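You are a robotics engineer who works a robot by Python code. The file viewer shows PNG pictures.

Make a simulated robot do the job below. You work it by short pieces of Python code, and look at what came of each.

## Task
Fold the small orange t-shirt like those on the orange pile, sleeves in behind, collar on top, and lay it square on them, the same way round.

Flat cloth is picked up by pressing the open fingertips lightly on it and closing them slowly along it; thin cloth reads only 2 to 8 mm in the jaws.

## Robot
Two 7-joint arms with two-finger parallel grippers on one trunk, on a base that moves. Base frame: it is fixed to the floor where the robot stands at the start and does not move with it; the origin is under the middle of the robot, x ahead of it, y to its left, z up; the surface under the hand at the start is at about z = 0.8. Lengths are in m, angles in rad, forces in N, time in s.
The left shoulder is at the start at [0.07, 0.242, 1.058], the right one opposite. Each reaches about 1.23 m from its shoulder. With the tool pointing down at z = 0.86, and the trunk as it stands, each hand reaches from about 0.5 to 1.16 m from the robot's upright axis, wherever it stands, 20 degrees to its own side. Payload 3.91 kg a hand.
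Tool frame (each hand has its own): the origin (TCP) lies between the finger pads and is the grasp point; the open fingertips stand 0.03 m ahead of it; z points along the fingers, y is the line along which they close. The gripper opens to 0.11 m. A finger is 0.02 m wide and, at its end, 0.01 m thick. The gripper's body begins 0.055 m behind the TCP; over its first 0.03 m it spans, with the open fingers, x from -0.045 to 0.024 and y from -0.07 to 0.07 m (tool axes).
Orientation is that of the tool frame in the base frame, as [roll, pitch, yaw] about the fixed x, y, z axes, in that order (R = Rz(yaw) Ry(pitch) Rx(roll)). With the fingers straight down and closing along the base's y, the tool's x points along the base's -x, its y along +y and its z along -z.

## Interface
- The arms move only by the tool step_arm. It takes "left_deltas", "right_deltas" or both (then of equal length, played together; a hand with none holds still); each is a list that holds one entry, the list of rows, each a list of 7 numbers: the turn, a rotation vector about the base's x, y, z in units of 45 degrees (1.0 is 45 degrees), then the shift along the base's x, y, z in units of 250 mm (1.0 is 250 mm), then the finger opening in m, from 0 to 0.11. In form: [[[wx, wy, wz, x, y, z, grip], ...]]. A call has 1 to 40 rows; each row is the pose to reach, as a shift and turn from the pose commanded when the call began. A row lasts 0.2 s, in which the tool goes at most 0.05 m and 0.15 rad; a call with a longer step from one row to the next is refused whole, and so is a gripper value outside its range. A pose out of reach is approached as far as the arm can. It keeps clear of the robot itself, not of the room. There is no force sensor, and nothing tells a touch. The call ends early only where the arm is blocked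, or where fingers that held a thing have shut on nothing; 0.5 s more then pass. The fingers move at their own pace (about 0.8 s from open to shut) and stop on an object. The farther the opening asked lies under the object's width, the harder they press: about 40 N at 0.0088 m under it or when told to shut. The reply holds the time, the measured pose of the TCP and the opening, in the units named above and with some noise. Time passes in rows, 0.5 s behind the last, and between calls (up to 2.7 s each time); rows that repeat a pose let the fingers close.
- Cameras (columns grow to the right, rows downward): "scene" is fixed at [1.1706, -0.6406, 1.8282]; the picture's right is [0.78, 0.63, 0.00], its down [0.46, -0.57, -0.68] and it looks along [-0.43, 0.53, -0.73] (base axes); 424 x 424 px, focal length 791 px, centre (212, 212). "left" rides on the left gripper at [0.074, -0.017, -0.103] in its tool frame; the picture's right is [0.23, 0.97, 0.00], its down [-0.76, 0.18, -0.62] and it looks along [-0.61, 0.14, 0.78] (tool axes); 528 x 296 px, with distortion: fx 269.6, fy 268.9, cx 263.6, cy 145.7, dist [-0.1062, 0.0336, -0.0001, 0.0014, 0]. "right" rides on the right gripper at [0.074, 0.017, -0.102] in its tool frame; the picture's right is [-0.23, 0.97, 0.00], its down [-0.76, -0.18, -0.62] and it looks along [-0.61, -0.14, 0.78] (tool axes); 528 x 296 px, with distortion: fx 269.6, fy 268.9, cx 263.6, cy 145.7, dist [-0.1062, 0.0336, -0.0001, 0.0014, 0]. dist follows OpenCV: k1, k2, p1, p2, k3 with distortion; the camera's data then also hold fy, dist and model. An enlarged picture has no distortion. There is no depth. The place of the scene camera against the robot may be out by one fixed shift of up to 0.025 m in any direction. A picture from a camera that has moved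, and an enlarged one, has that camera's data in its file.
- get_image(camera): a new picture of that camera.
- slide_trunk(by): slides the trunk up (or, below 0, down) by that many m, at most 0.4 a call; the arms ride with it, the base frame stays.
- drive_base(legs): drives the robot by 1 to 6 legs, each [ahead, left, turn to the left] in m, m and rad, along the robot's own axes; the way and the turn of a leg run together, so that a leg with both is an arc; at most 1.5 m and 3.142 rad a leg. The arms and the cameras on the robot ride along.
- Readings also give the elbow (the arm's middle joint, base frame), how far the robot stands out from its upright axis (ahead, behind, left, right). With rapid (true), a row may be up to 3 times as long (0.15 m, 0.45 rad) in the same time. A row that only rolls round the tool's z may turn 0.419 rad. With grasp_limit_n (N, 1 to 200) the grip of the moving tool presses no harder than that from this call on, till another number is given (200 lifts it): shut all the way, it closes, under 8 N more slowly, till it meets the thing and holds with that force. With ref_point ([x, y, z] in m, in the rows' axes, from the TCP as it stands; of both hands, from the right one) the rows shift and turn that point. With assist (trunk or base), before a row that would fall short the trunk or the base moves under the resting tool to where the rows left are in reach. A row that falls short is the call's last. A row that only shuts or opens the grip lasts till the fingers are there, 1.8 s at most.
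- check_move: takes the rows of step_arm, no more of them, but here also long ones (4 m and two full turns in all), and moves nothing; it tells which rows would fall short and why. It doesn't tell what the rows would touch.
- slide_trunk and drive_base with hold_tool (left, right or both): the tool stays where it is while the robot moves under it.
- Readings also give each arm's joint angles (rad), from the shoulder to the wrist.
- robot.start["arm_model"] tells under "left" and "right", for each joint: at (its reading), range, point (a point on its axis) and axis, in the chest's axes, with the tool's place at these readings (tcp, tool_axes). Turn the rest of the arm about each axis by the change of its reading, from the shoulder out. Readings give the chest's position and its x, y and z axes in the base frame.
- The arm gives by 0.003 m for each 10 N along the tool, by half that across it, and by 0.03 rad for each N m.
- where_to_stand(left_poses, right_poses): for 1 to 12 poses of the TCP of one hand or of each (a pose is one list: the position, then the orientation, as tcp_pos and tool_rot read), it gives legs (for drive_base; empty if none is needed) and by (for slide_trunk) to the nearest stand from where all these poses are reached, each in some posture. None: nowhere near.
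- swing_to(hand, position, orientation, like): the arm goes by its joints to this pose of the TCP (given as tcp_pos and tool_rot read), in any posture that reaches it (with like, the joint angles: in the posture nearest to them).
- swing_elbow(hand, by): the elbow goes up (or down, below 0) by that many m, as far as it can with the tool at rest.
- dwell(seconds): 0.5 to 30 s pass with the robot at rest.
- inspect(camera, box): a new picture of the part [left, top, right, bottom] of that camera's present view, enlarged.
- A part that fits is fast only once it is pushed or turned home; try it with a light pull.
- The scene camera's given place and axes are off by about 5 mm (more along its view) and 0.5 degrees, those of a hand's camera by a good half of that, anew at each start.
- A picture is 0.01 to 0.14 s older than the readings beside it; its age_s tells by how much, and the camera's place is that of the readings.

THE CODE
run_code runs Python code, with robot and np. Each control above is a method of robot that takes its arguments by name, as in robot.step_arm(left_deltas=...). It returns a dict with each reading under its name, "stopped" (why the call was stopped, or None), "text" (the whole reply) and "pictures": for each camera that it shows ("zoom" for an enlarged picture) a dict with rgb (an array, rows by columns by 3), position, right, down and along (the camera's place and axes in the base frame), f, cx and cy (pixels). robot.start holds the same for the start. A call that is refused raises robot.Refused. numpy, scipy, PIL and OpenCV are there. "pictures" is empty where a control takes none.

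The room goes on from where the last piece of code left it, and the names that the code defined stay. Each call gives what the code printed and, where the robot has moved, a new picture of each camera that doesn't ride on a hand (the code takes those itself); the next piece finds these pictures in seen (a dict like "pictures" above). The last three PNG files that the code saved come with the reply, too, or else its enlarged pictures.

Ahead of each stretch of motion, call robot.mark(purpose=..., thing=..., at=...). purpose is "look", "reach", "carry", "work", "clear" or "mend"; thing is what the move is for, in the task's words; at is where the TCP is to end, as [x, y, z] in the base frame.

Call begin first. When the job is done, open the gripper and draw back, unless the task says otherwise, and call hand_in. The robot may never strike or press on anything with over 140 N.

Request:
begin()

```text
The code runs in /workdir/runs/start0.
time_s: 0.0
left_tcp_pos: [0.6511, 0.2638, 1.0942]
left_tool_rot: [3.135, 0.0, 3.138]
left_grip_width: 0.11
left_joint angles: [2.072, 0.983, -1.709, 2.023, -1.21, 1.703, -2.101]
left_elbow: [0.362, 0.672, 1.212]
right_tcp_pos: [0.8058, -0.3726, 1.1037]
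right_tool_rot: [3.142, -0.002, 3.142]
right_grip_width: 0.11
right_joint angles: [2.063, 0.922, -1.81, 1.609, -1.278, 1.712, -2.468]
right_elbow: [0.388, -0.652, 1.218]
trunk travel left (down, up): [-0.503, 0.437]
robot x, y, heading: [0.0004, 0.0012, 0.0]
stands out: [0.86, 0.27, 0.76, 0.74]
chest position: [0.0094, -0.0003, 1.057]
chest axes: [[1.0, -0.0001, -0.009], [0.0001, 1.0, 0.0003], [0.009, -0.0003, 1.0]]
at 0 s; pictures: scene
```

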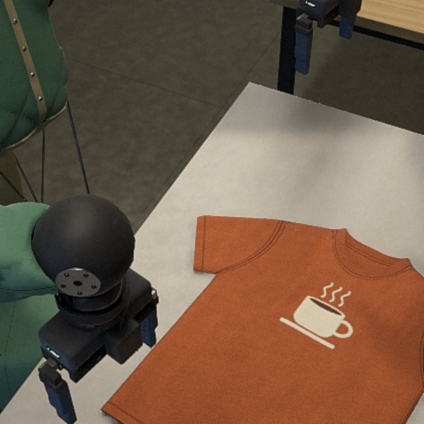

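```python
from PIL import Image
import json
print(robot.start.keys())
P={}
for c in ["scene","left","right"]:
    r=robot.get_image(camera=c)
    p=r["pictures"][c]; P[c]=p
    print(c,{k:(v if k!='rgb' else v.shape) for k,v in p.items()})
    im=Image.fromarray(p['rgb']); im=im.resize((im.width*2,im.height*2),Image.LANCZOS); im.save(f"{c}.png")
print(robot.start["arm_model"])
print(r['text'])
```

```text
dict_keys(['stopped', 'text', 'time_s', 'left_tcp_pos', 'left_tool_rot', 'left_grip_width', 'left_joint angles', 'left_elbow', 'right_tcp_pos', 'right_tool_rot', 'right_grip_width', 'right_joint angles', 'right_elbow', 'trunk travel left (down, up)', 'robot x, y, heading', 'stands out', 'chest position', 'chest axes', 'pictures', 'arm_model'])
scene {'position': array([ 1.1706, -0.6406,  1.8282]), 'right': array([0.776 , 0.6307, 0.    ]), 'down': array([ 0.4621, -0.5686, -0.6805]), 'along': array([-0.4292,  0.5281, -0.7327]), 'f': 791.2, 'cx': 212.0, 'cy': 212.0, 'age_s': 0.1, 'rgb': (424, 424, 3)}
left {'position': array([0.576 , 0.2452, 1.1956]), 'right': array([-0.222 ,  0.975 ,  0.0057]), 'down': array([0.7623, 0.1699, 0.6245]), 'along': array([ 0.608,  0.143, -0.781]), 'f': 269.6, 'cx': 263.6, 'cy': 145.7, 'fy': 268.9, 'dist': array([-1.062e-01,  3.360e-02, -1.000e-04,  1.400e-03,  0.000e+00]), 'model': 'radial', 'age_s': 0.087, 'rgb': (296, 528, 3)}
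right {'position': array([ 0.7326, -0.3555,  1.2056]), 'right': array([ 2.290e-01,  9.734e-01, -6.000e-04]), 'down': array([ 0.7612, -0.1787,  0.6234]), 'along': array([ 0.6067, -0.1432, -0.7819]), 'f': 269.6, 'cx': 263.6, 'cy': 145.7, 'fy': 268.9, 'dist': array([-1.062e-01,  3.360e-02, -1.000e-04,  1.400e-03,  0.000e+00]), 'model': 'radial', 'age_s': 0.094, 'rgb': (296, 528, 3)}
{'left': {'at': [2.07136, 0.98314, -1.70885, 2.02301, -1.21004, 1.70309, -2.1012], 'range': [[-1.15192, 2.96706], [-0.40143, 2.56563], [-2.56563, 2.56563], [0.03491, 2.51327], [-2.86234, 2.86234], [-2.00713, 2.00713], [-3.00197, 3.00197]], 'point': [[0.0605, 0.1561, 0.0012], [0.0605, 0.2428, 0.0012], [0.139, 0.3778, 0.0451], [0.3515, 0.6725, 0.1578], [0.4596, 0.5544, 0.1931], [0.6281, 0.2633, 0.2391], [0.629, 0.2636, 0.1841]], 'axis': [[0.0, -1.0, 0.0003], [-0.4877, 0.0002, 0.873], [-0.484, -0.8323, -0.2702], [0.3831, 0.076, -0.9206], [-0.4962, 0.8575, -0.1357], [0.8642, 0.5028, 0.0177], [-0.0172, -0.0057, 0.9998]], 'slides': [False, False, False, False, False, False, False], 'tcp': [0.6313, 0.2644, 0.0492], 'tool_axes': [[-0.9998, 0.0035, -0.0172], [0.0034, 1.0, 0.0057], [0.0172, 0.0057, -0.9998]]}, 'right': {'at': [2.06263, 0.92171, -1.80973, 1.60884, -1.27723, 1.71164, -2.46807], 'range': [[-1.15192, 2.96706], [-0.40143, 2.56563], [-2.56563, 2.56563], [0.03491, 2.51327], [-2.86234, 2.86234], [-2.00713, 2.00713], [-3.00197, 3.00197]], 'point': [[0.0605, -0.1556, 0.0013], [0.0605, -0.2422, 0.0013], [0.1465, -0.3715, 0.0485], [0.3767, -0.6512, 0.1645], [0.5207, -0.5814, 0.1999], [0.7827, -0.3718, 0.2517], [0.7837, -0.3719, 0.1967]], 'axis': [[0.0, -1.0, 0.0003], [0.4801, -0.0002, -0.8772], [0.5302, -0.7966, 0.2904], [-0.3011, 0.1432, 0.9428], [0.7718, 0.6172, 0.1528], [-0.6232, 0.782, -0.011], [0.0166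, -0.0008, -0.9999]], 'slides': [False, False, False, False, False, False, False], 'tcp': [0.7859, -0.372, 0.0618], 'tool_axes': [[-0.9999, 0.0006, -0.0166], [0.0006, 1.0, -0.0008], [0.0166, -0.0008, -0.9999]]}}
taken
at 0 s; pictures: scene.png, left.png, right.png
```

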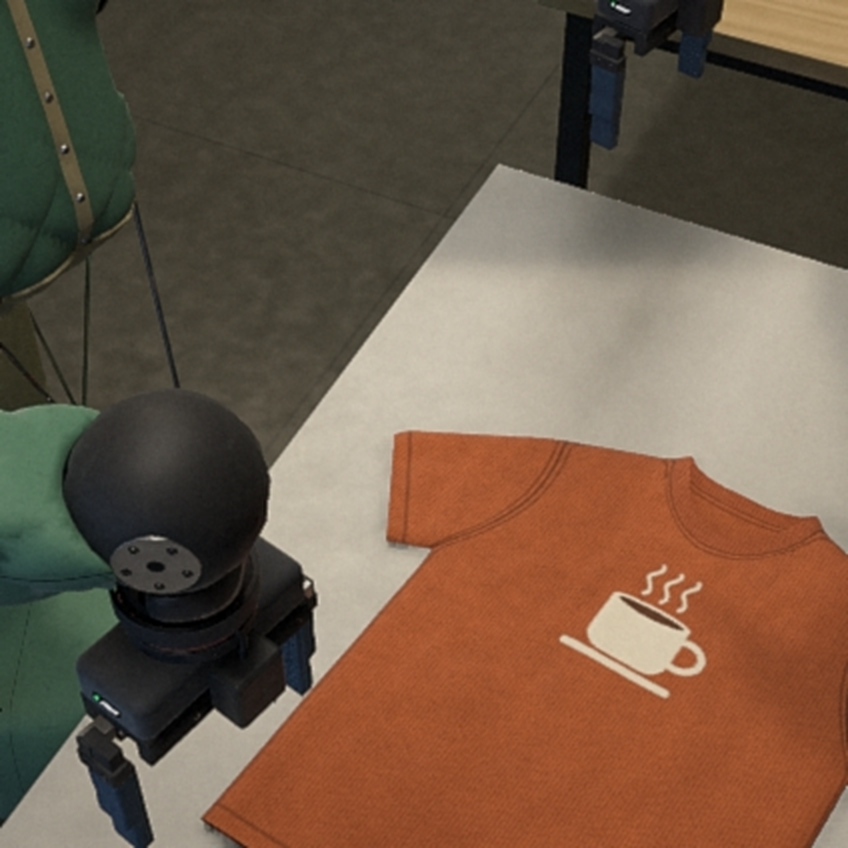

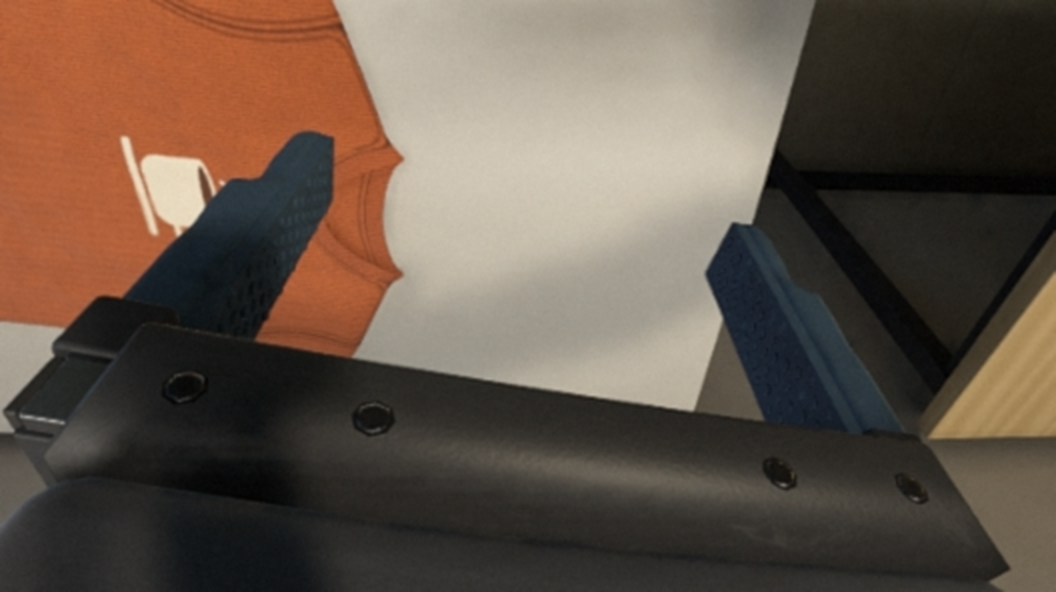

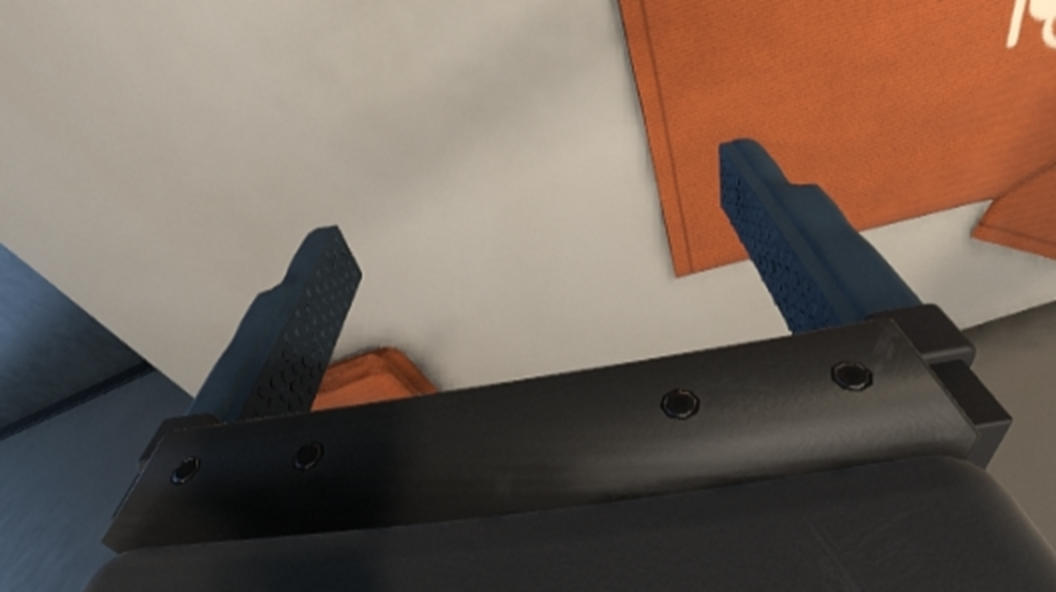

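```python
import cv2
from scipy.spatial.transform import Rotation as Rot
def proj(p,X):
    X=np.asarray(X,float); d=X-p['position']
    xc=d@p['right']; yc=d@p['down']; zc=d@p['along']
    x=xc/zc; y=yc/zc
    if 'dist' in p and p['dist'] is not None:
        k1,k2,p1,p2,k3=p['dist']; r2=x*x+y*y; s=1+k1*r2+k2*r2*r2+k3*r2**3
        x,y=x*s+2*p1*x*y+p2*(r2+2*x*x), y*s+p1*(r2+2*y*y)+2*p2*x*y
    u=p['f']*x+p['cx']; v=p.get('fy',p['f'])*y+p['cy']
    u=np.where(zc>0.01,u,-1e4)
    return np.stack([u,v],-1)
def ray(p,u,v):
    x=(u-p['cx'])/p['f']; y=(v-p['cy'])/p.get('fy',p['f'])
    if 'dist' in p and p['dist'] is not None:
        k1,k2,p1,p2,k3=p['dist']; x0,y0=x,y
        for _ in range(30):
            r2=x*x+y*y; s=1+k1*r2+k2*r2*r2+k3*r2**3
            x,y=(x0-2*p1*x*y-p2*(r2+2*x*x))/s,(y0-p1*(r2+2*y*y)-2*p2*x*y)/s
    d=p['along']+x*p['right']+y*p['down']; return d/np.linalg.norm(d)
def back(p,u,v,z):
    d=ray(p,u,v); t=(z-p['position'][2])/d[2]; return p['position']+t*d
def tri(obs):
    A=np.zeros((3,3));b=np.zeros(3)
    for p,u,v in obs:
        d=ray(p,u,v); M=np.eye(3)-np.outer(d,d); A+=M;b+=M@p['position']
    X=np.linalg.solve(A,b)
    return X,[np.round(proj(p,X)-[u,v],1) for p,u,v in obs]
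def ortho(p,z,xr=(0.3,1.4),yr=(-0.9,0.6),res=0.0015,grid=0.1):
    xs=np.arange(xr[1],xr[0],-res); ys=np.arange(yr[1],yr[0],-res)
    X,Y=np.meshgrid(xs,ys,indexing='ij')
    uv=proj(p,np.stack([X,Y,np.full_like(X,z)],-1)).astype(np.float32)
    im=cv2.remap(p['rgb'],uv[...,0],uv[...,1],cv2.INTER_CUBIC)
    if grid:
        ov=im.copy()
        for x in np.arange(np.ceil(xr[0]/grid-1e-6)*grid,xr[1],grid):
            r=int(round((xr[1]-x)/res)); cv2.line(ov,(0,r),(im.shape[1],r),(0,255,255),1); cv2.putText(im,f"{x:.2f}",(2,r-2),0,0.4,(255,255,0),1);cv2.putText(ov,f"{x:.2f}",(2,r-2),0,0.4,(255,255,0),1)
        for y in np.arange(np.ceil(yr[0]/grid-1e-6)*grid,yr[1],grid):
            c=int(round((yr[1]-y)/res)); cv2.line(ov,(c,0),(c,im.shape[0]),(0,255,255),1); cv2.putText(im,f"{y:.2f}",(c+2,12),0,0.4,(255,255,0),1);cv2.putText(ov,f"{y:.2f}",(c+2,12),0,0.4,(255,255,0),1)
        im=cv2.addWeighted(im,0.7,ov,0.3,0)
    return im
def save(im,n,s=1):
    I=Image.fromarray(im)
    if s!=1: I=I.resize((int(I.width*s),int(I.height*s)),Image.LANCZOS)
    I.save(n)
for c in P: save(ortho(P[c],0.8),f"o_{c}.png")
P0=dict(P)
print(tri([(P['scene'],690/2,458/2),(P['left'],404/2,158/2)]))
print(tri([(P['scene'],818/2,517/2),(P['left'],404/2,274/2)]))
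print(tri([(P['scene'],561/2,636/2),(P['left'],125/2,137/2),(P['right'],1019/2,-3)][:2]))
print(tri([(P['scene'],668/2,695/2),(P['left'],155/2,234/2),(P['right'],1012/2,46/2)]))
```

```text
code2:33: RuntimeWarning: overflow encountered in cast
  uv=proj(p,np.stack([X,Y,np.full_like(X,z)],-1)).astype(np.float32)
(array([0.77336331, 0.19853934, 0.81204111]), [array([-4.3,  0.9]), array([2.6, 4.2])])
(array([0.89039754, 0.2094088 , 0.80890833]), [array([-5.4,  2.1]), array([2.9, 4.4])])
(array([ 0.79655306, -0.02000891,  0.81334444]), [array([-3.5, -0.1]), array([2.5, 3.1])])
(array([ 0.89470488, -0.01956812,  0.80671371]), [array([-4.4,  6.5]), array([1.5, 3.7]), array([ 8.2, -4.2])])
at 0 s; pictures: o_scene.png, o_left.png, o_right.png
```

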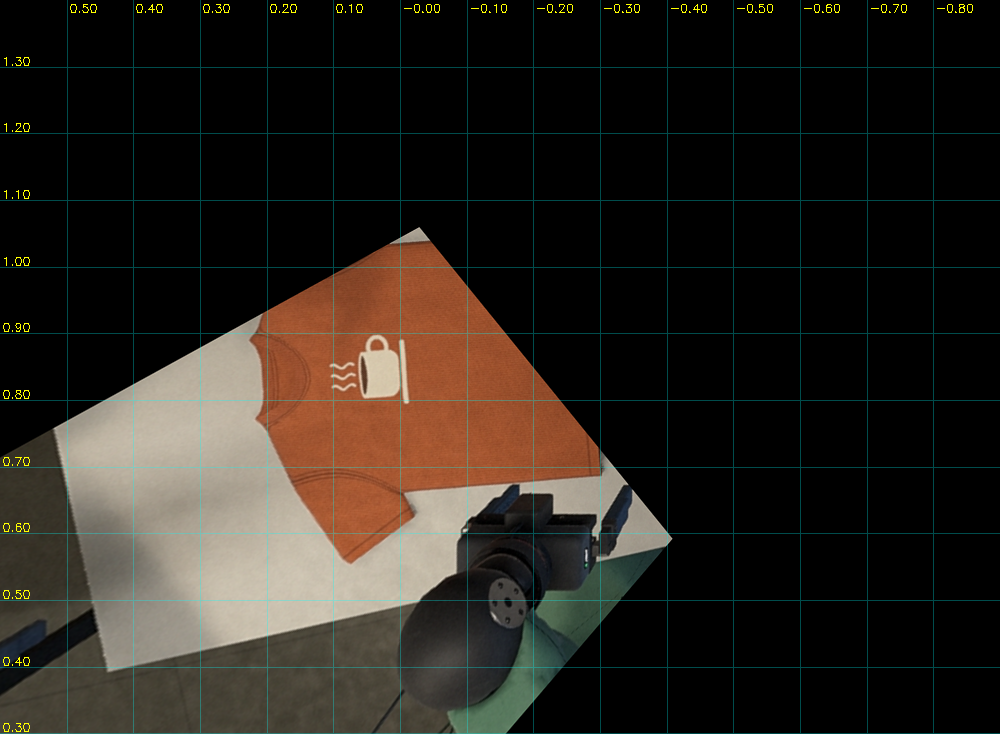

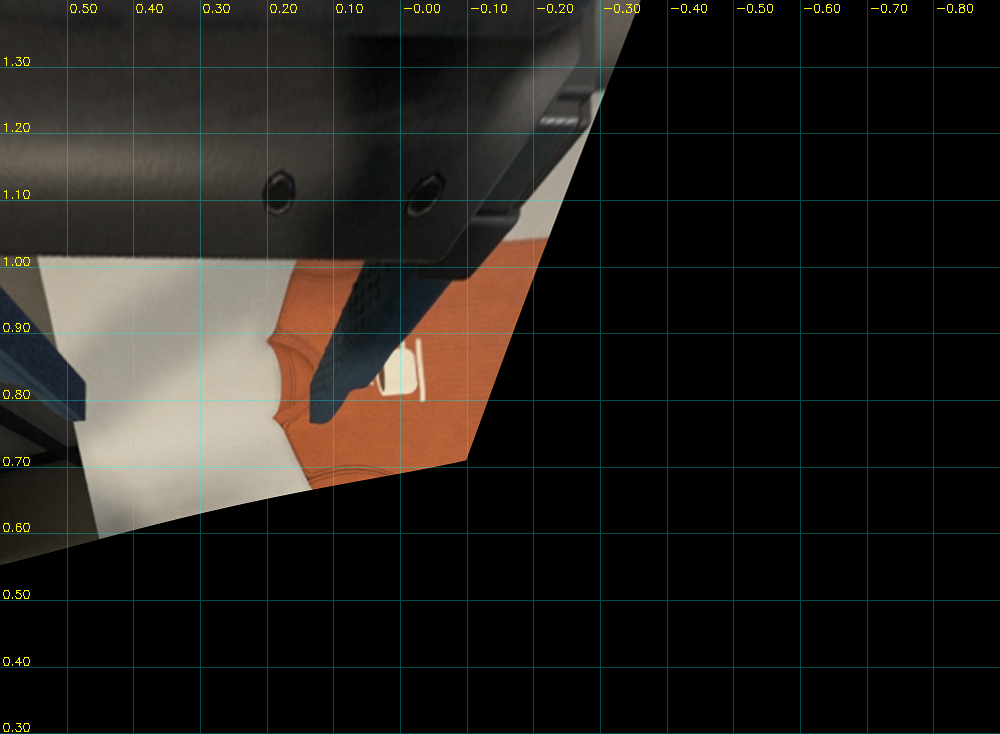

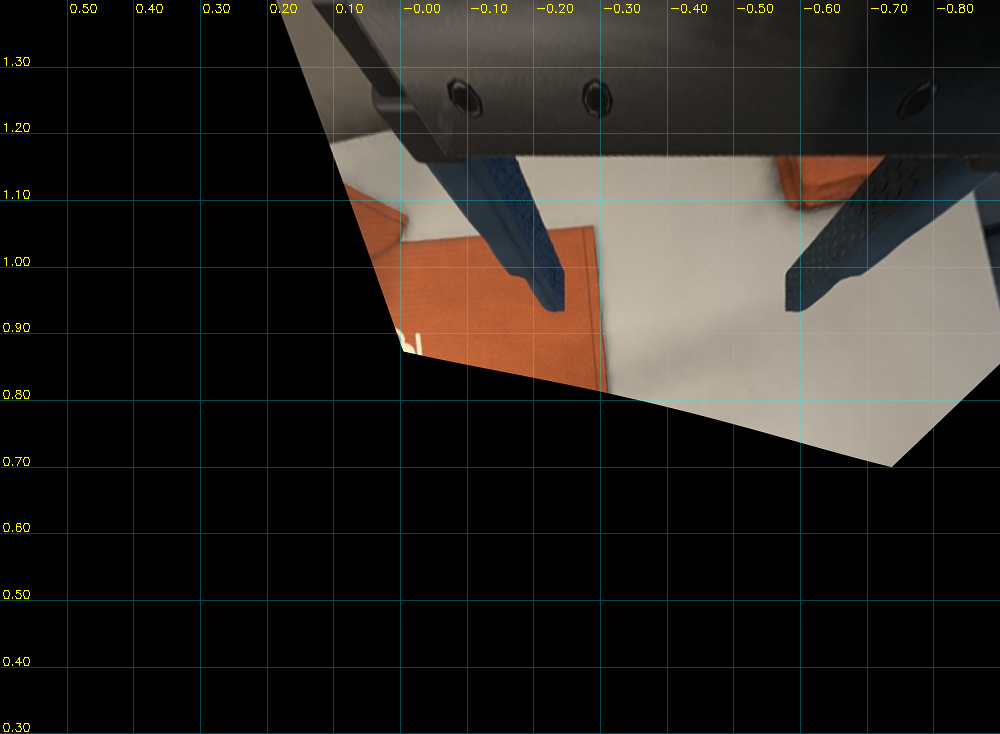

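```python
from scipy.spatial.transform import Slerp
def R_of(rpy): return Rot.from_euler('xyz',rpy)
DOWN=Rot.from_matrix(np.diag([-1.,1,-1]))
def tool(yaw=0,pitch=0,roll=0):
    # yaw about z (deg); pitch>0: fingers lean toward local +x ; roll>0: fingers lean toward local +y
    return Rot.from_euler('z',yaw,degrees=True)*Rot.from_euler('y',-pitch,degrees=True)*Rot.from_euler('x',roll,degrees=True)*DOWN
S=robot.start
cmd={h:dict(p=np.array(S[h+'_tcp_pos']),R=R_of(S[h+'_tool_rot']),g=0.11) for h in('left','right')}
last=S
def rows_of(h,poses):
    c=cmd[h]; out=[]
    for p,R,g in poses:
        w=(R*c['R'].inv()).as_rotvec()/(np.pi/4); d=(np.array(p)-c['p'])/0.25
        out.append([float(x) for x in (*w,*d,g)])
    return out
def show(r):
    for h in('left','right'):
        print(h,np.round(r[h+'_tcp_pos'],4),np.round(r[h+'_tool_rot'],3),'g',r[h+'_grip_width'],'err',np.round(np.array(r[h+'_tcp_pos'])-cmd[h]['p'],4),'q',r[h+'_joint angles'],'elb',r[h+'_elbow'])
    print('t',r['time_s'],'stopped',r['stopped'],'base',r['robot x, y, heading'],'chest',r['chest position'])
def play(left=None,right=None,quiet=False,**kw):
    global last
    a={}
    if left is not None: a['left_deltas']=[rows_of('left',left)]
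    if right is not None: a['right_deltas']=[rows_of('right',right)]
    r=robot.step_arm(**a,**kw); last=r
    for h,ps in(('left',left),('right',right)):
        if ps is not None: cmd[h]=dict(p=np.array(ps[-1][0],float),R=ps[-1][1],g=ps[-1][2])
    if not quiet or r['stopped']: show(r)
    if r['stopped']: print(r['text'])
    return r
def check(left=None,right=None):
    a={}
    if left is not None: a['left_deltas']=[rows_of('left',left)]
    if right is not None: a['right_deltas']=[rows_of('right',right)]
    return robot.check_move(**a)['text']
def ease(n):
    t=np.arange(1,n+1)/n; return 0.5*t+0.5*(0.5-0.5*np.cos(np.pi*t))
def seg(a,b,n=None,v=0.035,w=0.11):
    (p0,R0,g0),(p1,R1,g1)=a,b; p0=np.array(p0,float);p1=np.array(p1,float)
    rv=(R1*R0.inv()).as_rotvec()
    if n is None: n=max(1,int(np.ceil(max(np.linalg.norm(p1-p0)/v,np.linalg.norm(rv)/w))))
    return [(p0+(p1-p0)*s,Rot.from_rotvec(rv*s)*R0,float(g0+(g1-g0)*s)) for s in ease(n)]
def cur(h): return (cmd[h]['p'].copy(),cmd[h]['R'],cmd[h]['g'])
def pic(c):
    return robot.get_image(camera=c)['pictures'][c]
tgt=(np.array([1.0,-0.60,1.13]),tool(yaw=-5,pitch=8),0.11)
path=seg(cur('right'),tgt)
print(check(right=path))
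robot.mark(purpose="look",thing="orange pile",at=list(map(float,tgt[0])))
play(right=path)
A1=pic('right'); save(A1['rgb'],'r.png',2)
save(ortho(A1,0.83,xr=(0.9,1.6),yr=(-1.1,-0.2),res=0.001),'o.png')
```

```text
right hand would fall short: row 9 (row 9: joint 7 at its end (1 is at the shoulder); short by 0.015 m and 0.0 rad; another posture of the arm reaches the last pose; with assist the robot looks for a place from which the rows are in reach)
left [0.6507 0.2633 1.0941] [ 3.135e+00 -2.000e-03  3.138e+00] g 0.11 err [-0.0004 -0.0005 -0.0001] q [2.072, 0.984, -1.709, 2.026, -1.21, 1.703, -2.1] elb [0.362, 0.673, 1.212]
right [ 0.9883 -0.5901  1.1297] [-3.136  0.134  3.053] g 0.11 err [-0.0117  0.0099 -0.0003] q [1.85, 0.752, -1.524, 0.824, -1.611, 1.742, -2.985] elb [0.474, -0.585, 1.175]
t 3.3 stopped None base [0.0004, 0.0012, 0.0] chest [0.0103, -0.0007, 1.057]
at 3 s; pictures: scene, r.png, o.png
```

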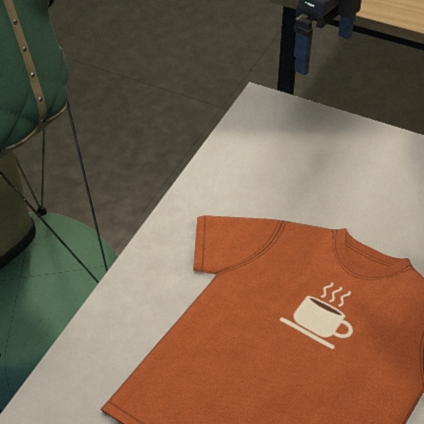

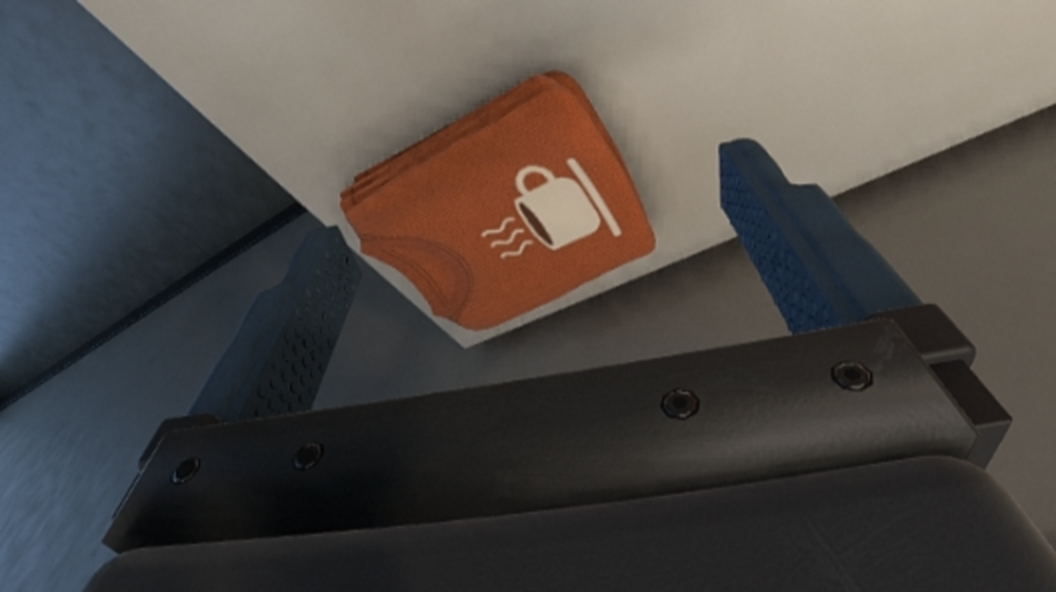

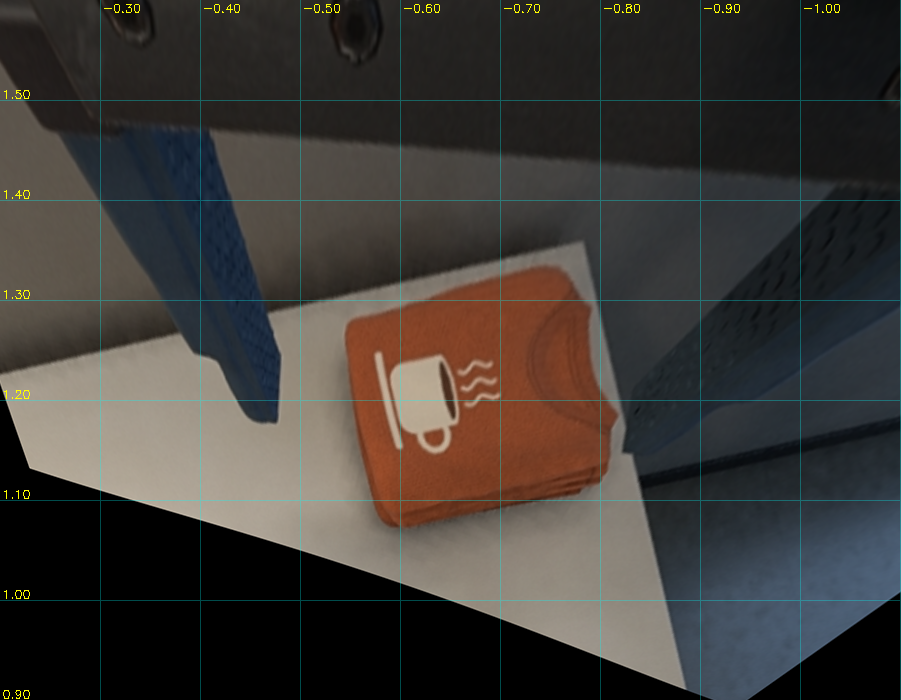

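```python
cmd['right']['p']=np.array(last['right_tcp_pos']); cmd['right']['R']=R_of(last['right_tool_rot'])
Z1=robot.inspect(camera='right',box=[155,20,345,185])['pictures']['zoom']
print({k:(v if k!='rgb' else v.shape) for k,v in Z1.items()})
save(Z1['rgb'],'z1.png',2)
Z2=robot.inspect(camera='right',box=[160,25,290,125])['pictures']['zoom']
save(Z2['rgb'],'z2.png',2)
Z3=robot.inspect(camera='scene',box=[90,190,424,424])['pictures']['zoom']
save(Z3['rgb'],'z3.png',2)
print(Z3['rgb'].shape)
```

```text
{'position': array([ 0.9038, -0.5649,  1.2207]), 'right': array([0.3128, 0.9495, 0.0257]), 'down': array([ 0.652 , -0.2343,  0.7212]), 'along': array([ 0.6908, -0.2089, -0.6922]), 'f': 465.8, 'cx': 289.3, 'cy': 226.6, 'age_s': 0.094, 'rgb': (296, 528, 3)}
(424, 424, 3)
at 3 s; pictures: z1.png, z2.png, z3.png
```

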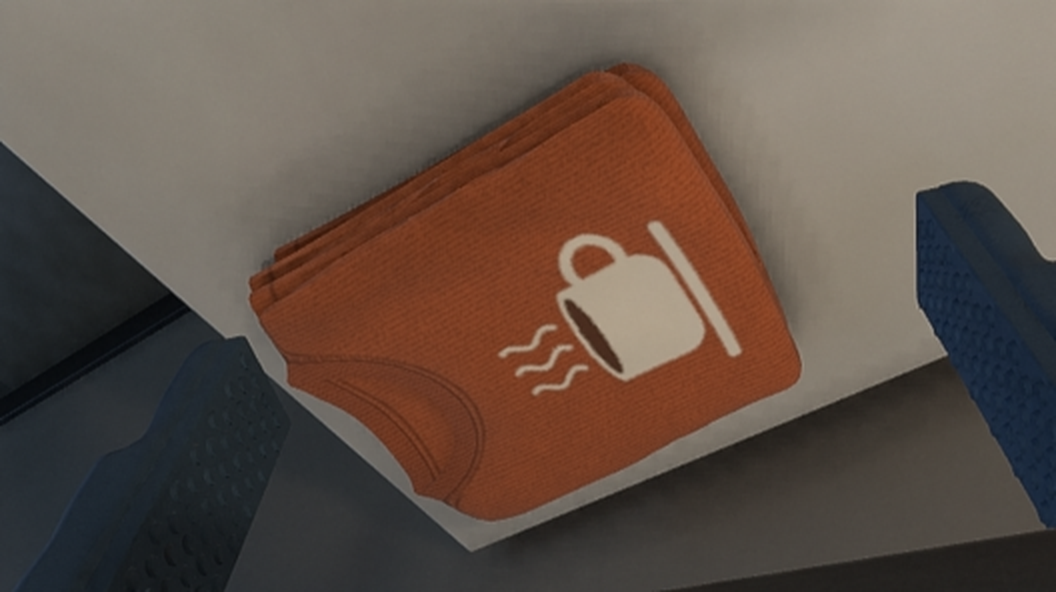

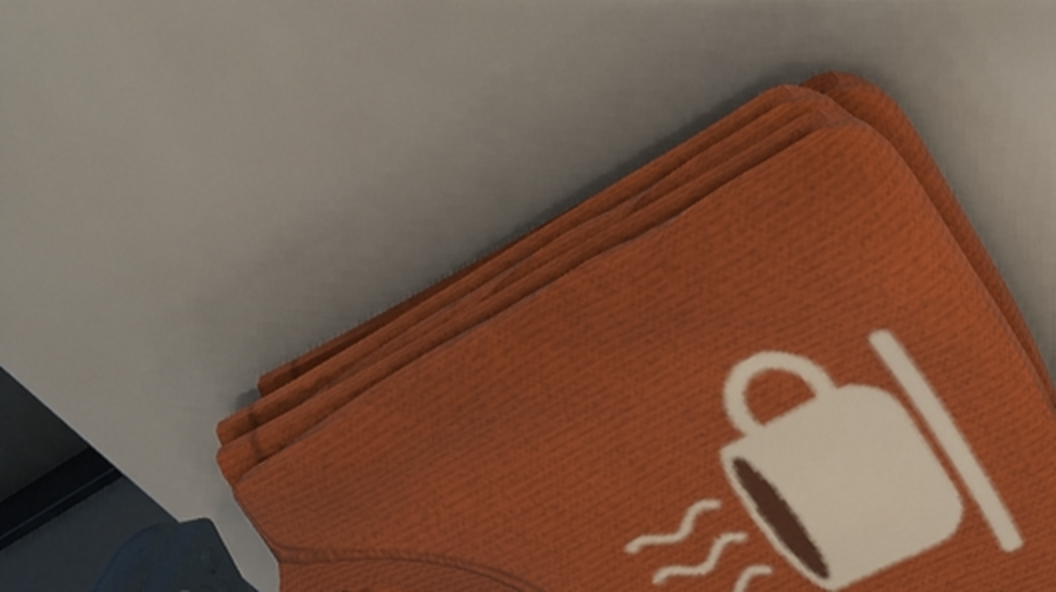

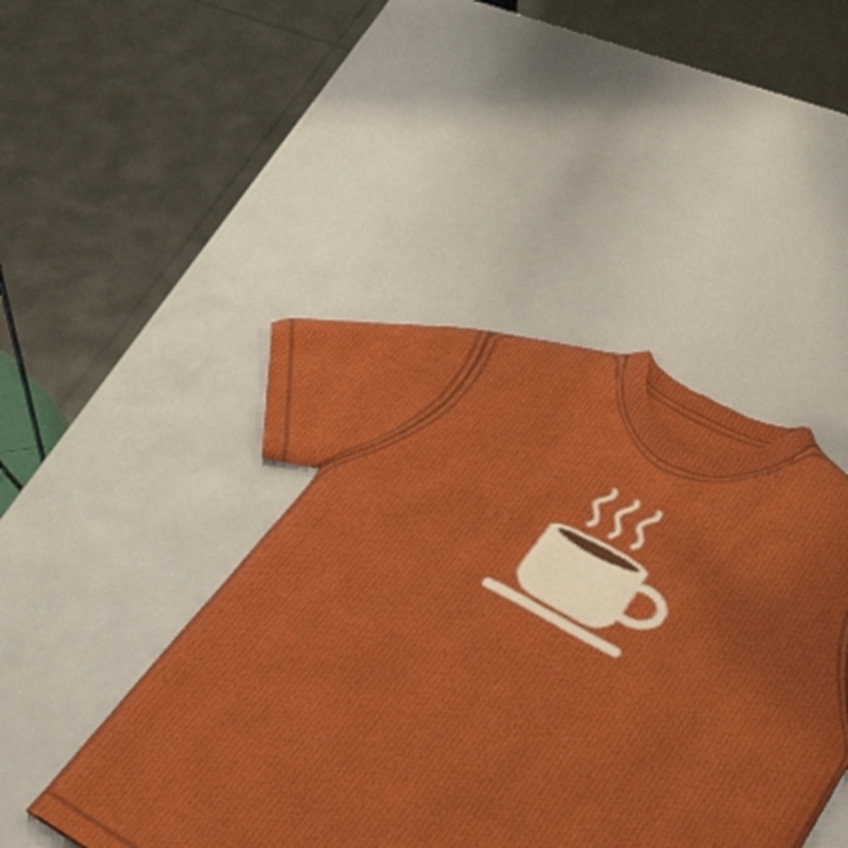

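```python
ZL=robot.inspect(camera='left',box=[0,0,264,190])['pictures']['zoom']
save(ZL['rgb'],'z1.png',2)
S1=pic('scene')
ZS=robot.inspect(camera='scene',box=[260,210,424,374])['pictures']['zoom']
save(ZS['rgb'],'z2.png',2)
a=P0['right']['rgb'][0:150,280:528]; save(a,'z3.png',4)
```

```text
at 3 s; pictures: z1.png, z2.png, z3.png
```

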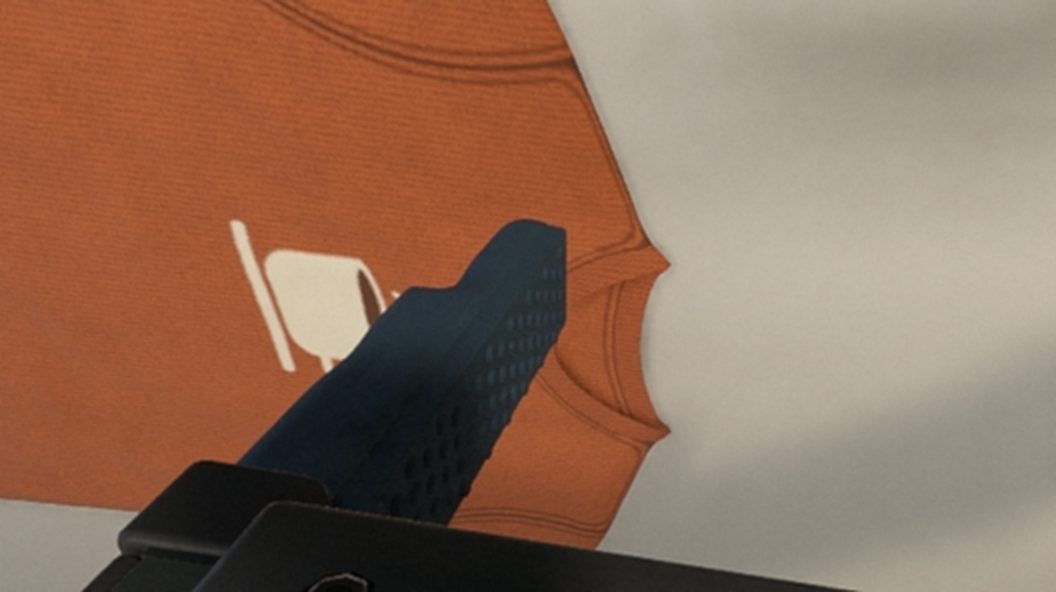

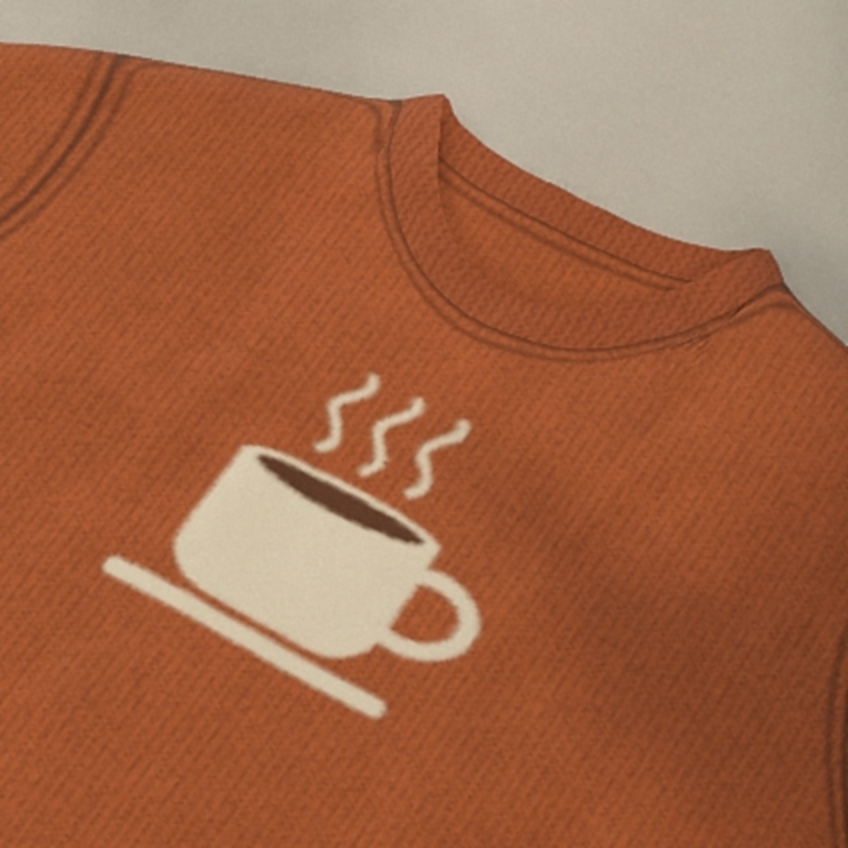

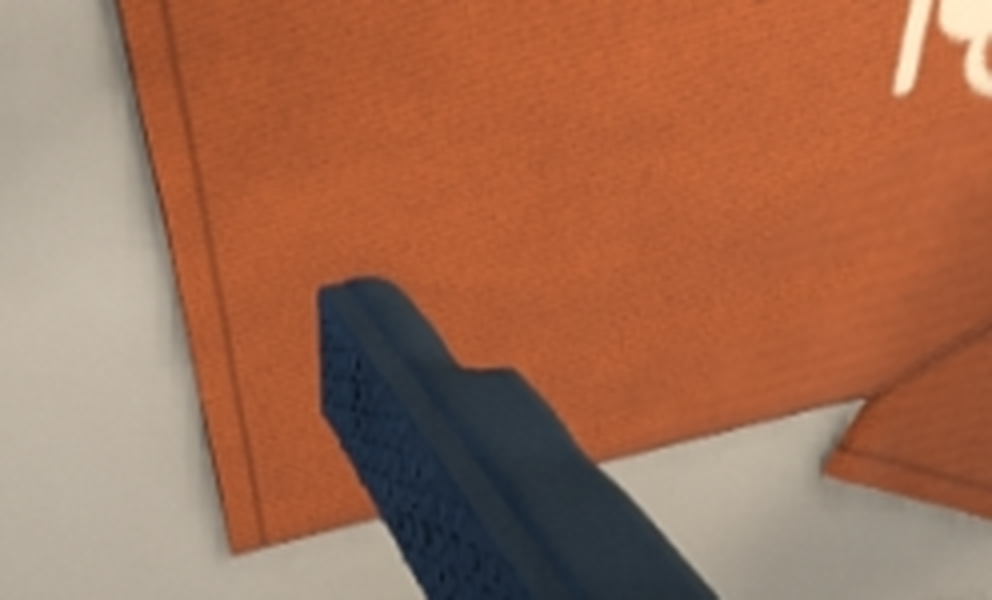

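```python
def px(u,v,s=2): return ((u+0.5)/s-0.5,(v+0.5)/s-0.5)
# saucer far end
oL=(ZL,*px(290,369)); oR=(P0['right'],280+(902.5)/4-.5,(93.5)/4-.5); oS=(ZS,*px(383,712))
print('L-R saucer',tri([oL,oR]))
feat={'saucer_near':((236,223),(106,563)),'saucer_far':((290,369),(383,712)),'col_near':((670,265),(443,95)),'col_far':((670,432),(769,250)),'seam_near':((572,55),(113,55))}
for z in (0.79,0.80,0.81):
    print(z)
    for k,(l,s) in feat.items():
        a=back(ZL,*px(*l),z); b=back(ZS,*px(*s),z); print('  ',k,a.round(4),b.round(4),(a-b).round(4))
    print('  R saucer',back(*oR,z).round(4))
# gripper fingertips in the scene picture at start
for h in('left','right'):
    p=np.array(S[h+'_tcp_pos']);R=R_of(S[h+'_tool_rot'])
    for sy in(-1,1):
        X=p+R.apply([0,sy*0.06,0.03]); print(h,sy,X.round(3),proj(P0['scene'],X).round(1))
ZG=robot.inspect(camera='scene',box=[280,0,380,100])['pictures']['zoom']
im=ZG['rgb'].copy(); im=np.clip((im/255.)**0.6*255,0,255).astype(np.uint8)
im=cv2.resize(im,None,fx=2,fy=2,interpolation=cv2.INTER_CUBIC)
def finger_pts(r,h):
    p=np.array(r[h+'_tcp_pos']);R=R_of(r[h+'_tool_rot']);g=r[h+'_grip_width']
    out=[]
    for sy in(-1,1):
        out.append([p+R.apply([x,sy*(g/2+t),0.03]) for x,t in((-.01,0),(.01,0),(.01,.01),(-.01,.01))])
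    return np.array(out)
for f in finger_pts(last,'left'):
    uv=(proj(ZG,f)+.5)*2-.5; cv2.polylines(im,[uv.round().astype(np.int32)],True,(255,255,0),1)
save(im,'z1.png')
im=cv2.resize(P0['scene']['rgb'][290:424,20:180],None,fx=6,fy=6,interpolation=cv2.INTER_CUBIC)
for f in finger_pts(S,'right'):
    uv=(proj(P0['scene'],f)-[20,290]+.5)*6-.5; cv2.polylines(im,[uv.round().astype(np.int32)],True,(255,255,0),1)
save(im,'z2.png')
```

```text
L-R saucer (array([ 0.89733663, -0.02697391,  0.7986402 ]), [array([0.4, 3.2]), array([-0.9, -2.4])])
0.79
   saucer_near [ 0.806  -0.0405  0.79  ] [ 0.7932 -0.0036  0.79  ] [ 0.0128 -0.0368  0.    ]
   saucer_far [ 0.8995 -0.0323  0.79  ] [0.889  0.0047 0.79  ] [ 0.0105 -0.037   0.    ]
   col_near [0.7789 0.1908 0.79  ] [0.7692 0.2255 0.79  ] [ 0.0097 -0.0347  0.    ]
   col_far [0.8974 0.2004 0.79  ] [0.8892 0.2352 0.79  ] [ 0.0082 -0.0348  0.    ]
   seam_near [0.6814 0.1366 0.79  ] [0.6714 0.1697 0.79  ] [ 0.01   -0.0331  0.    ]
  R saucer [ 0.9049 -0.0175  0.79  ]
0.8
   saucer_near [ 0.8003 -0.0334  0.8   ] [ 0.7968 -0.0097  0.8   ] [ 0.0035 -0.0237  0.    ]
   saucer_far [ 0.8915 -0.0255  0.8   ] [ 0.8917 -0.0015  0.8   ] [-0.0002 -0.024   0.    ]
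   col_near [0.7739 0.1921 0.8   ] [0.7731 0.2171 0.8   ] [ 0.0008 -0.025   0.    ]
   col_far [0.8895 0.2015 0.8   ] [0.892  0.2267 0.8   ] [-0.0025 -0.0252  0.    ]
   seam_near [0.6788 0.1392 0.8   ] [0.6763 0.1619 0.8   ] [ 0.0026 -0.0226  0.    ]
  R saucer [ 0.9008 -0.0256  0.8   ]
0.81
   saucer_near [ 0.7946 -0.0264  0.81  ] [ 0.8005 -0.0159  0.81  ] [-0.0058 -0.0105  0.    ]
   saucer_far [ 0.8835 -0.0187  0.81  ] [ 0.8944 -0.0077  0.81  ] [-0.0109 -0.0109  0.    ]
   col_near [0.7689 0.1935 0.81  ] [0.7769 0.2088 0.81  ] [-0.0081 -0.0153  0.    ]
   col_far [0.8816 0.2026 0.81  ] [0.8947 0.2183 0.81  ] [-0.0131 -0.0157  0.    ]
   seam_near [0.6762 0.1419 0.81  ] [0.6811 0.1541 0.81  ] [-0.0048 -0.0122  0.    ]
  R saucer [ 0.8966 -0.0338  0.81  ]
left -1 [0.651 0.204 1.064] [295.3  83.1]
left 1 [0.651 0.324 1.065] [337.8  47.4]
right -1 [ 0.806 -0.433  1.074] [ 65.3 430.8]
right 1 [ 0.806 -0.313  1.074] [143.6 353.9]
at 3 s; pictures: z1.png, z2.png
```

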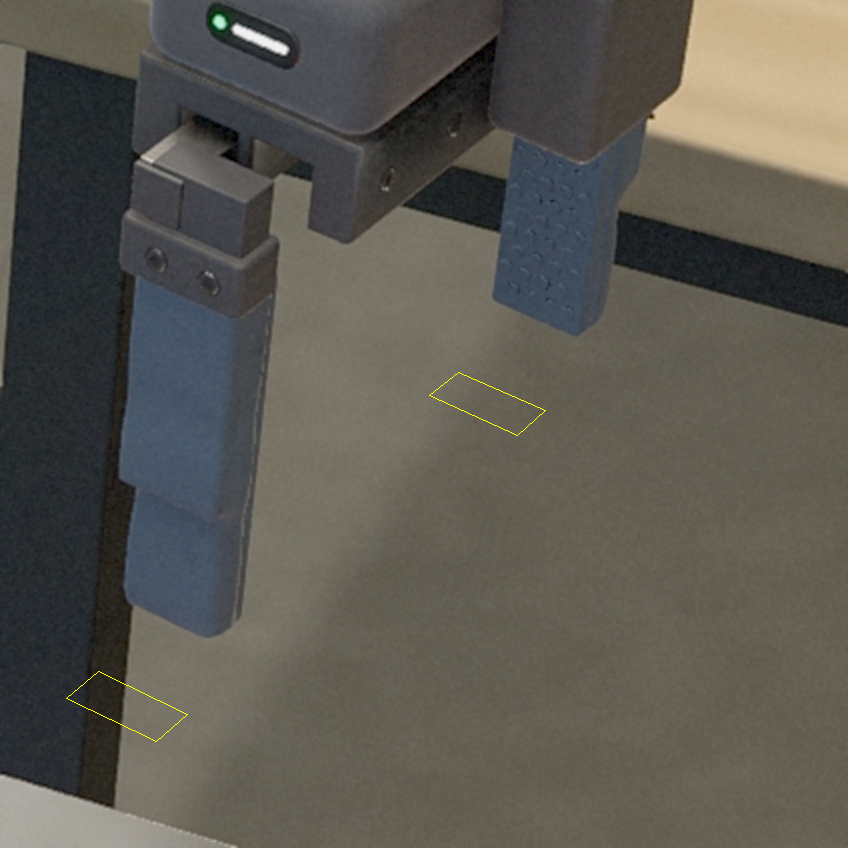

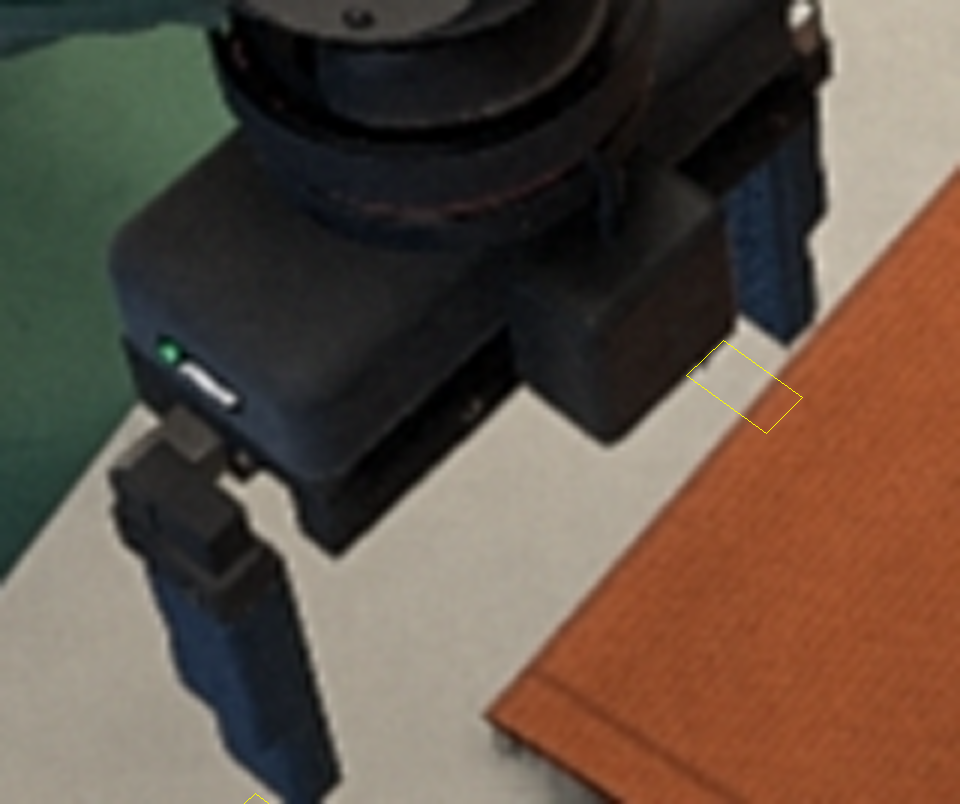

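```python
from scipy.optimize import least_squares
def adj(p,dt,dr):
    q=dict(p); R=Rot.from_rotvec(dr)
    q['position']=p['position']+dt
    for k in('right','down','along'): q[k]=R.apply(p[k])
    return q
def adjh(p,dt,dr):  # correction in camera axes
    M=np.stack([p['right'],p['down'],p['along']],1); return adj(p,M@dt,M@dr)
fl=finger_pts(last,'left'); fr=finger_pts(S,'right')
# tool x=-0.01 is base +x side
known=[(ZG,fl[1][1],px(495,299)),(ZG,fl[1][0],px(579,334)),(ZG,fl[0][0],px(240,619)),
       (P0['scene'],fr[1][0],(20+788.5/6-.5,290+345.5/6-.5)),(P0['scene'],fr[0][0],(20+341.5/6-.5,290+780.5/6-.5))]
# fingertip corners in hand cameras
fl0=finger_pts(S,'left')
for c,F in(('left',fl0),('right',fr)):
    print(c,[(proj(P0[c],f[:2])*2+.5).round(0).tolist() for f in F])
knownL=[(P0['left'],fl0[0][1],px(333,139)),(P0['left'],fl0[0][0],px(332,197)),(P0['left'],fl0[1][1],px(733,224)),(P0['left'],fl0[1][0],px(706,273))]
knownR=[(P0['right'],fr[0][1],px(336,226)),(P0['right'],fr[0][0],px(362,275)),(P0['right'],fr[1][1],px(720,145)),(P0['right'],fr[1][0],px(721,203))]
def res(x):
    ds,rs,dl,rl,dr_,rr,z=x[0:3],x[3:6],x[6:9],x[9:12],x[12:15],x[15:18],x[18]
    r=[]
    for p,X,uv in known: r+=list((proj(adj(p,ds,rs),X)-uv)/p['f']*1.1/0.001)
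    for p,X,uv in knownL: r+=list((proj(adjh(p,dl,rl),X)-uv)/2.0)
    for p,X,uv in knownR: r+=list((proj(adjh(p,dr_,rr),X)-uv)/2.0)
    for k,(l,s) in feat.items():
        r+=list((back(adjh(ZL,dl,rl),*px(*l),z)-back(adj(ZS,ds,rs),*px(*s),z))[:2]/0.0012)
    r+=list((back(adjh(oL[0],dl,rl),*oL[1:],z)-back(adjh(oR[0],dr_,rr),*oR[1:],z))[:2]/0.0015)
    r+=list(ds/0.015)+list(rs/0.006)+list(dl/0.002)+list(rl/0.004)+list(dr_/0.002)+list(rr/0.004)
    return np.array(r)
x0=np.zeros(19);x0[18]=0.8
sol=least_squares(res,x0); CAL=sol.x
print(CAL.round(4)); print(sol.fun.round(1)); print('sd',np.sqrt(np.diag(np.linalg.inv(sol.jac.T@sol.jac))).round(4))
def fix(p,c):
    if c=='scene': return adj(p,CAL[0:3],CAL[3:6])
    if c=='left': return adjh(p,CAL[6:9],CAL[9:12])
    return adjh(p,CAL[12:15],CAL[15:18])
zt=CAL[18]
xr=(0.45,1.25);yr=(-0.4,0.35)
a=ortho(fix(S1,'scene'),zt,xr,yr,0.001,0.05); b=ortho(fix(P0['right'],'right'),zt,xr,yr,0.001,0.05)
m=(ortho(fix(S1,'scene'),zt,xr,yr,0.001,0).sum(-1)==0)
a[m]=b[m]; save(a,'o.png')
```

```text
left [[[333.0, 208.0], [334.0, 143.0]], [[697.0, 278.0], [725.0, 224.0]]]
right [[[362.0, 272.0], [333.0, 218.0]], [[728.0, 200.0], [727.0, 133.0]]]
[ 1.400e-03 -5.300e-03 -2.780e-02  4.300e-03  3.000e-03  6.500e-03
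 -1.400e-03  5.000e-04  2.600e-03 -3.700e-03  2.500e-03 -1.900e-03
  2.000e-04 -8.000e-04 -3.100e-03  4.500e-03  3.800e-03 -2.900e-03
  8.023e-01]
[-1.   0.  -0.2  0.7  0.6 -0.9 -0.5  1.1  0.8 -0.9  0.4 -0.9  0.3  1.3
 -0.2 -1.  -0.8  0.4 -0.4 -0.5 -0.   0.5  0.1 -0.5  0.1  1.1  1.4 -1.
 -0.1 -1.5  0.   0.3 -0.9  0.1 -0.1  1.9 -1.2  0.6  0.1 -0.4 -1.9  0.7
  0.5  1.1 -0.7  0.2  1.3 -0.9  0.6 -0.5  0.1 -0.4 -1.5  1.1  1.  -0.7]
sd [0.0032 0.002  0.0052 0.0036 0.0037 0.0018 0.0007 0.0007 0.0011 0.0028
 0.0033 0.0026 0.0008 0.0008 0.0012 0.0035 0.003  0.003  0.0015]
at 3 s; pictures: o.png
```

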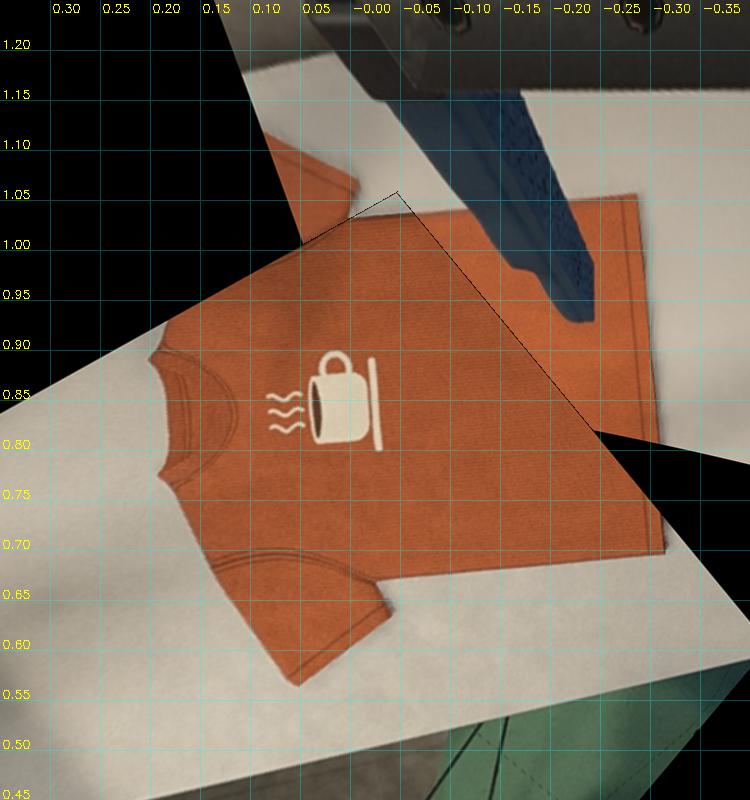

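```python
Zp=fix(Z1,'right'); Zs=fix(ZS,'scene')
pp={'sau_handle':((654,224),(383,712)),'sau_other':((736,354),(106,563)),'steam_h':((501,355),(467,424)),'steam_o':((535,392),(374,376)),'rim_o':((626,380),(245,447)),'rim_h':((558,293),(440,548)),'colh':((290,384),(769,250)),'colo':((414,491),(443,95))}
Q=np.array([back(Zs,*px(*v[1]),zt)[:2] for v in pp.values()])
for z in(0.82,0.83,0.84,0.85):
    W=np.array([back(Zp,*px(*v[0]),z)[:2] for v in pp.values()])
    a=(Q-Q.mean(0))@[1,1j]; b=(W-W.mean(0))@[1,1j]; k=(b*a.conj()).sum()/(abs(a)**2).sum()
    print(z,'scale',abs(k).round(3),'rot',np.degrees(np.angle(k)).round(1),np.abs(b-k*a).round(4))
save(ortho(Zp,0.83,(1.0,1.4),(-0.88,-0.48),0.0005,0.05),'o.png')
save(P0['right']['rgb'][160:220,140:240],'z1.png',8)
save(ortho(fix(A1,'right'),0.80,(0.85,1.5),(-1.0,-0.1),0.001,0.05),'o2.png')
```

```text
0.82 scale 1.008 rot -172.8 [0.0014 0.0043 0.0035 0.0022 0.0017 0.0041 0.0028 0.0056]
0.83 scale 0.983 rot -172.8 [0.0014 0.0042 0.0034 0.0021 0.0017 0.004  0.0028 0.0055]
0.84 scale 0.958 rot -172.8 [0.0013 0.0041 0.0033 0.0021 0.0017 0.0039 0.0027 0.0053]
0.85 scale 0.933 rot -172.8 [0.0013 0.004  0.0032 0.002  0.0016 0.0038 0.0026 0.0052]
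at 3 s; pictures: o.png, z1.png, o2.png
```

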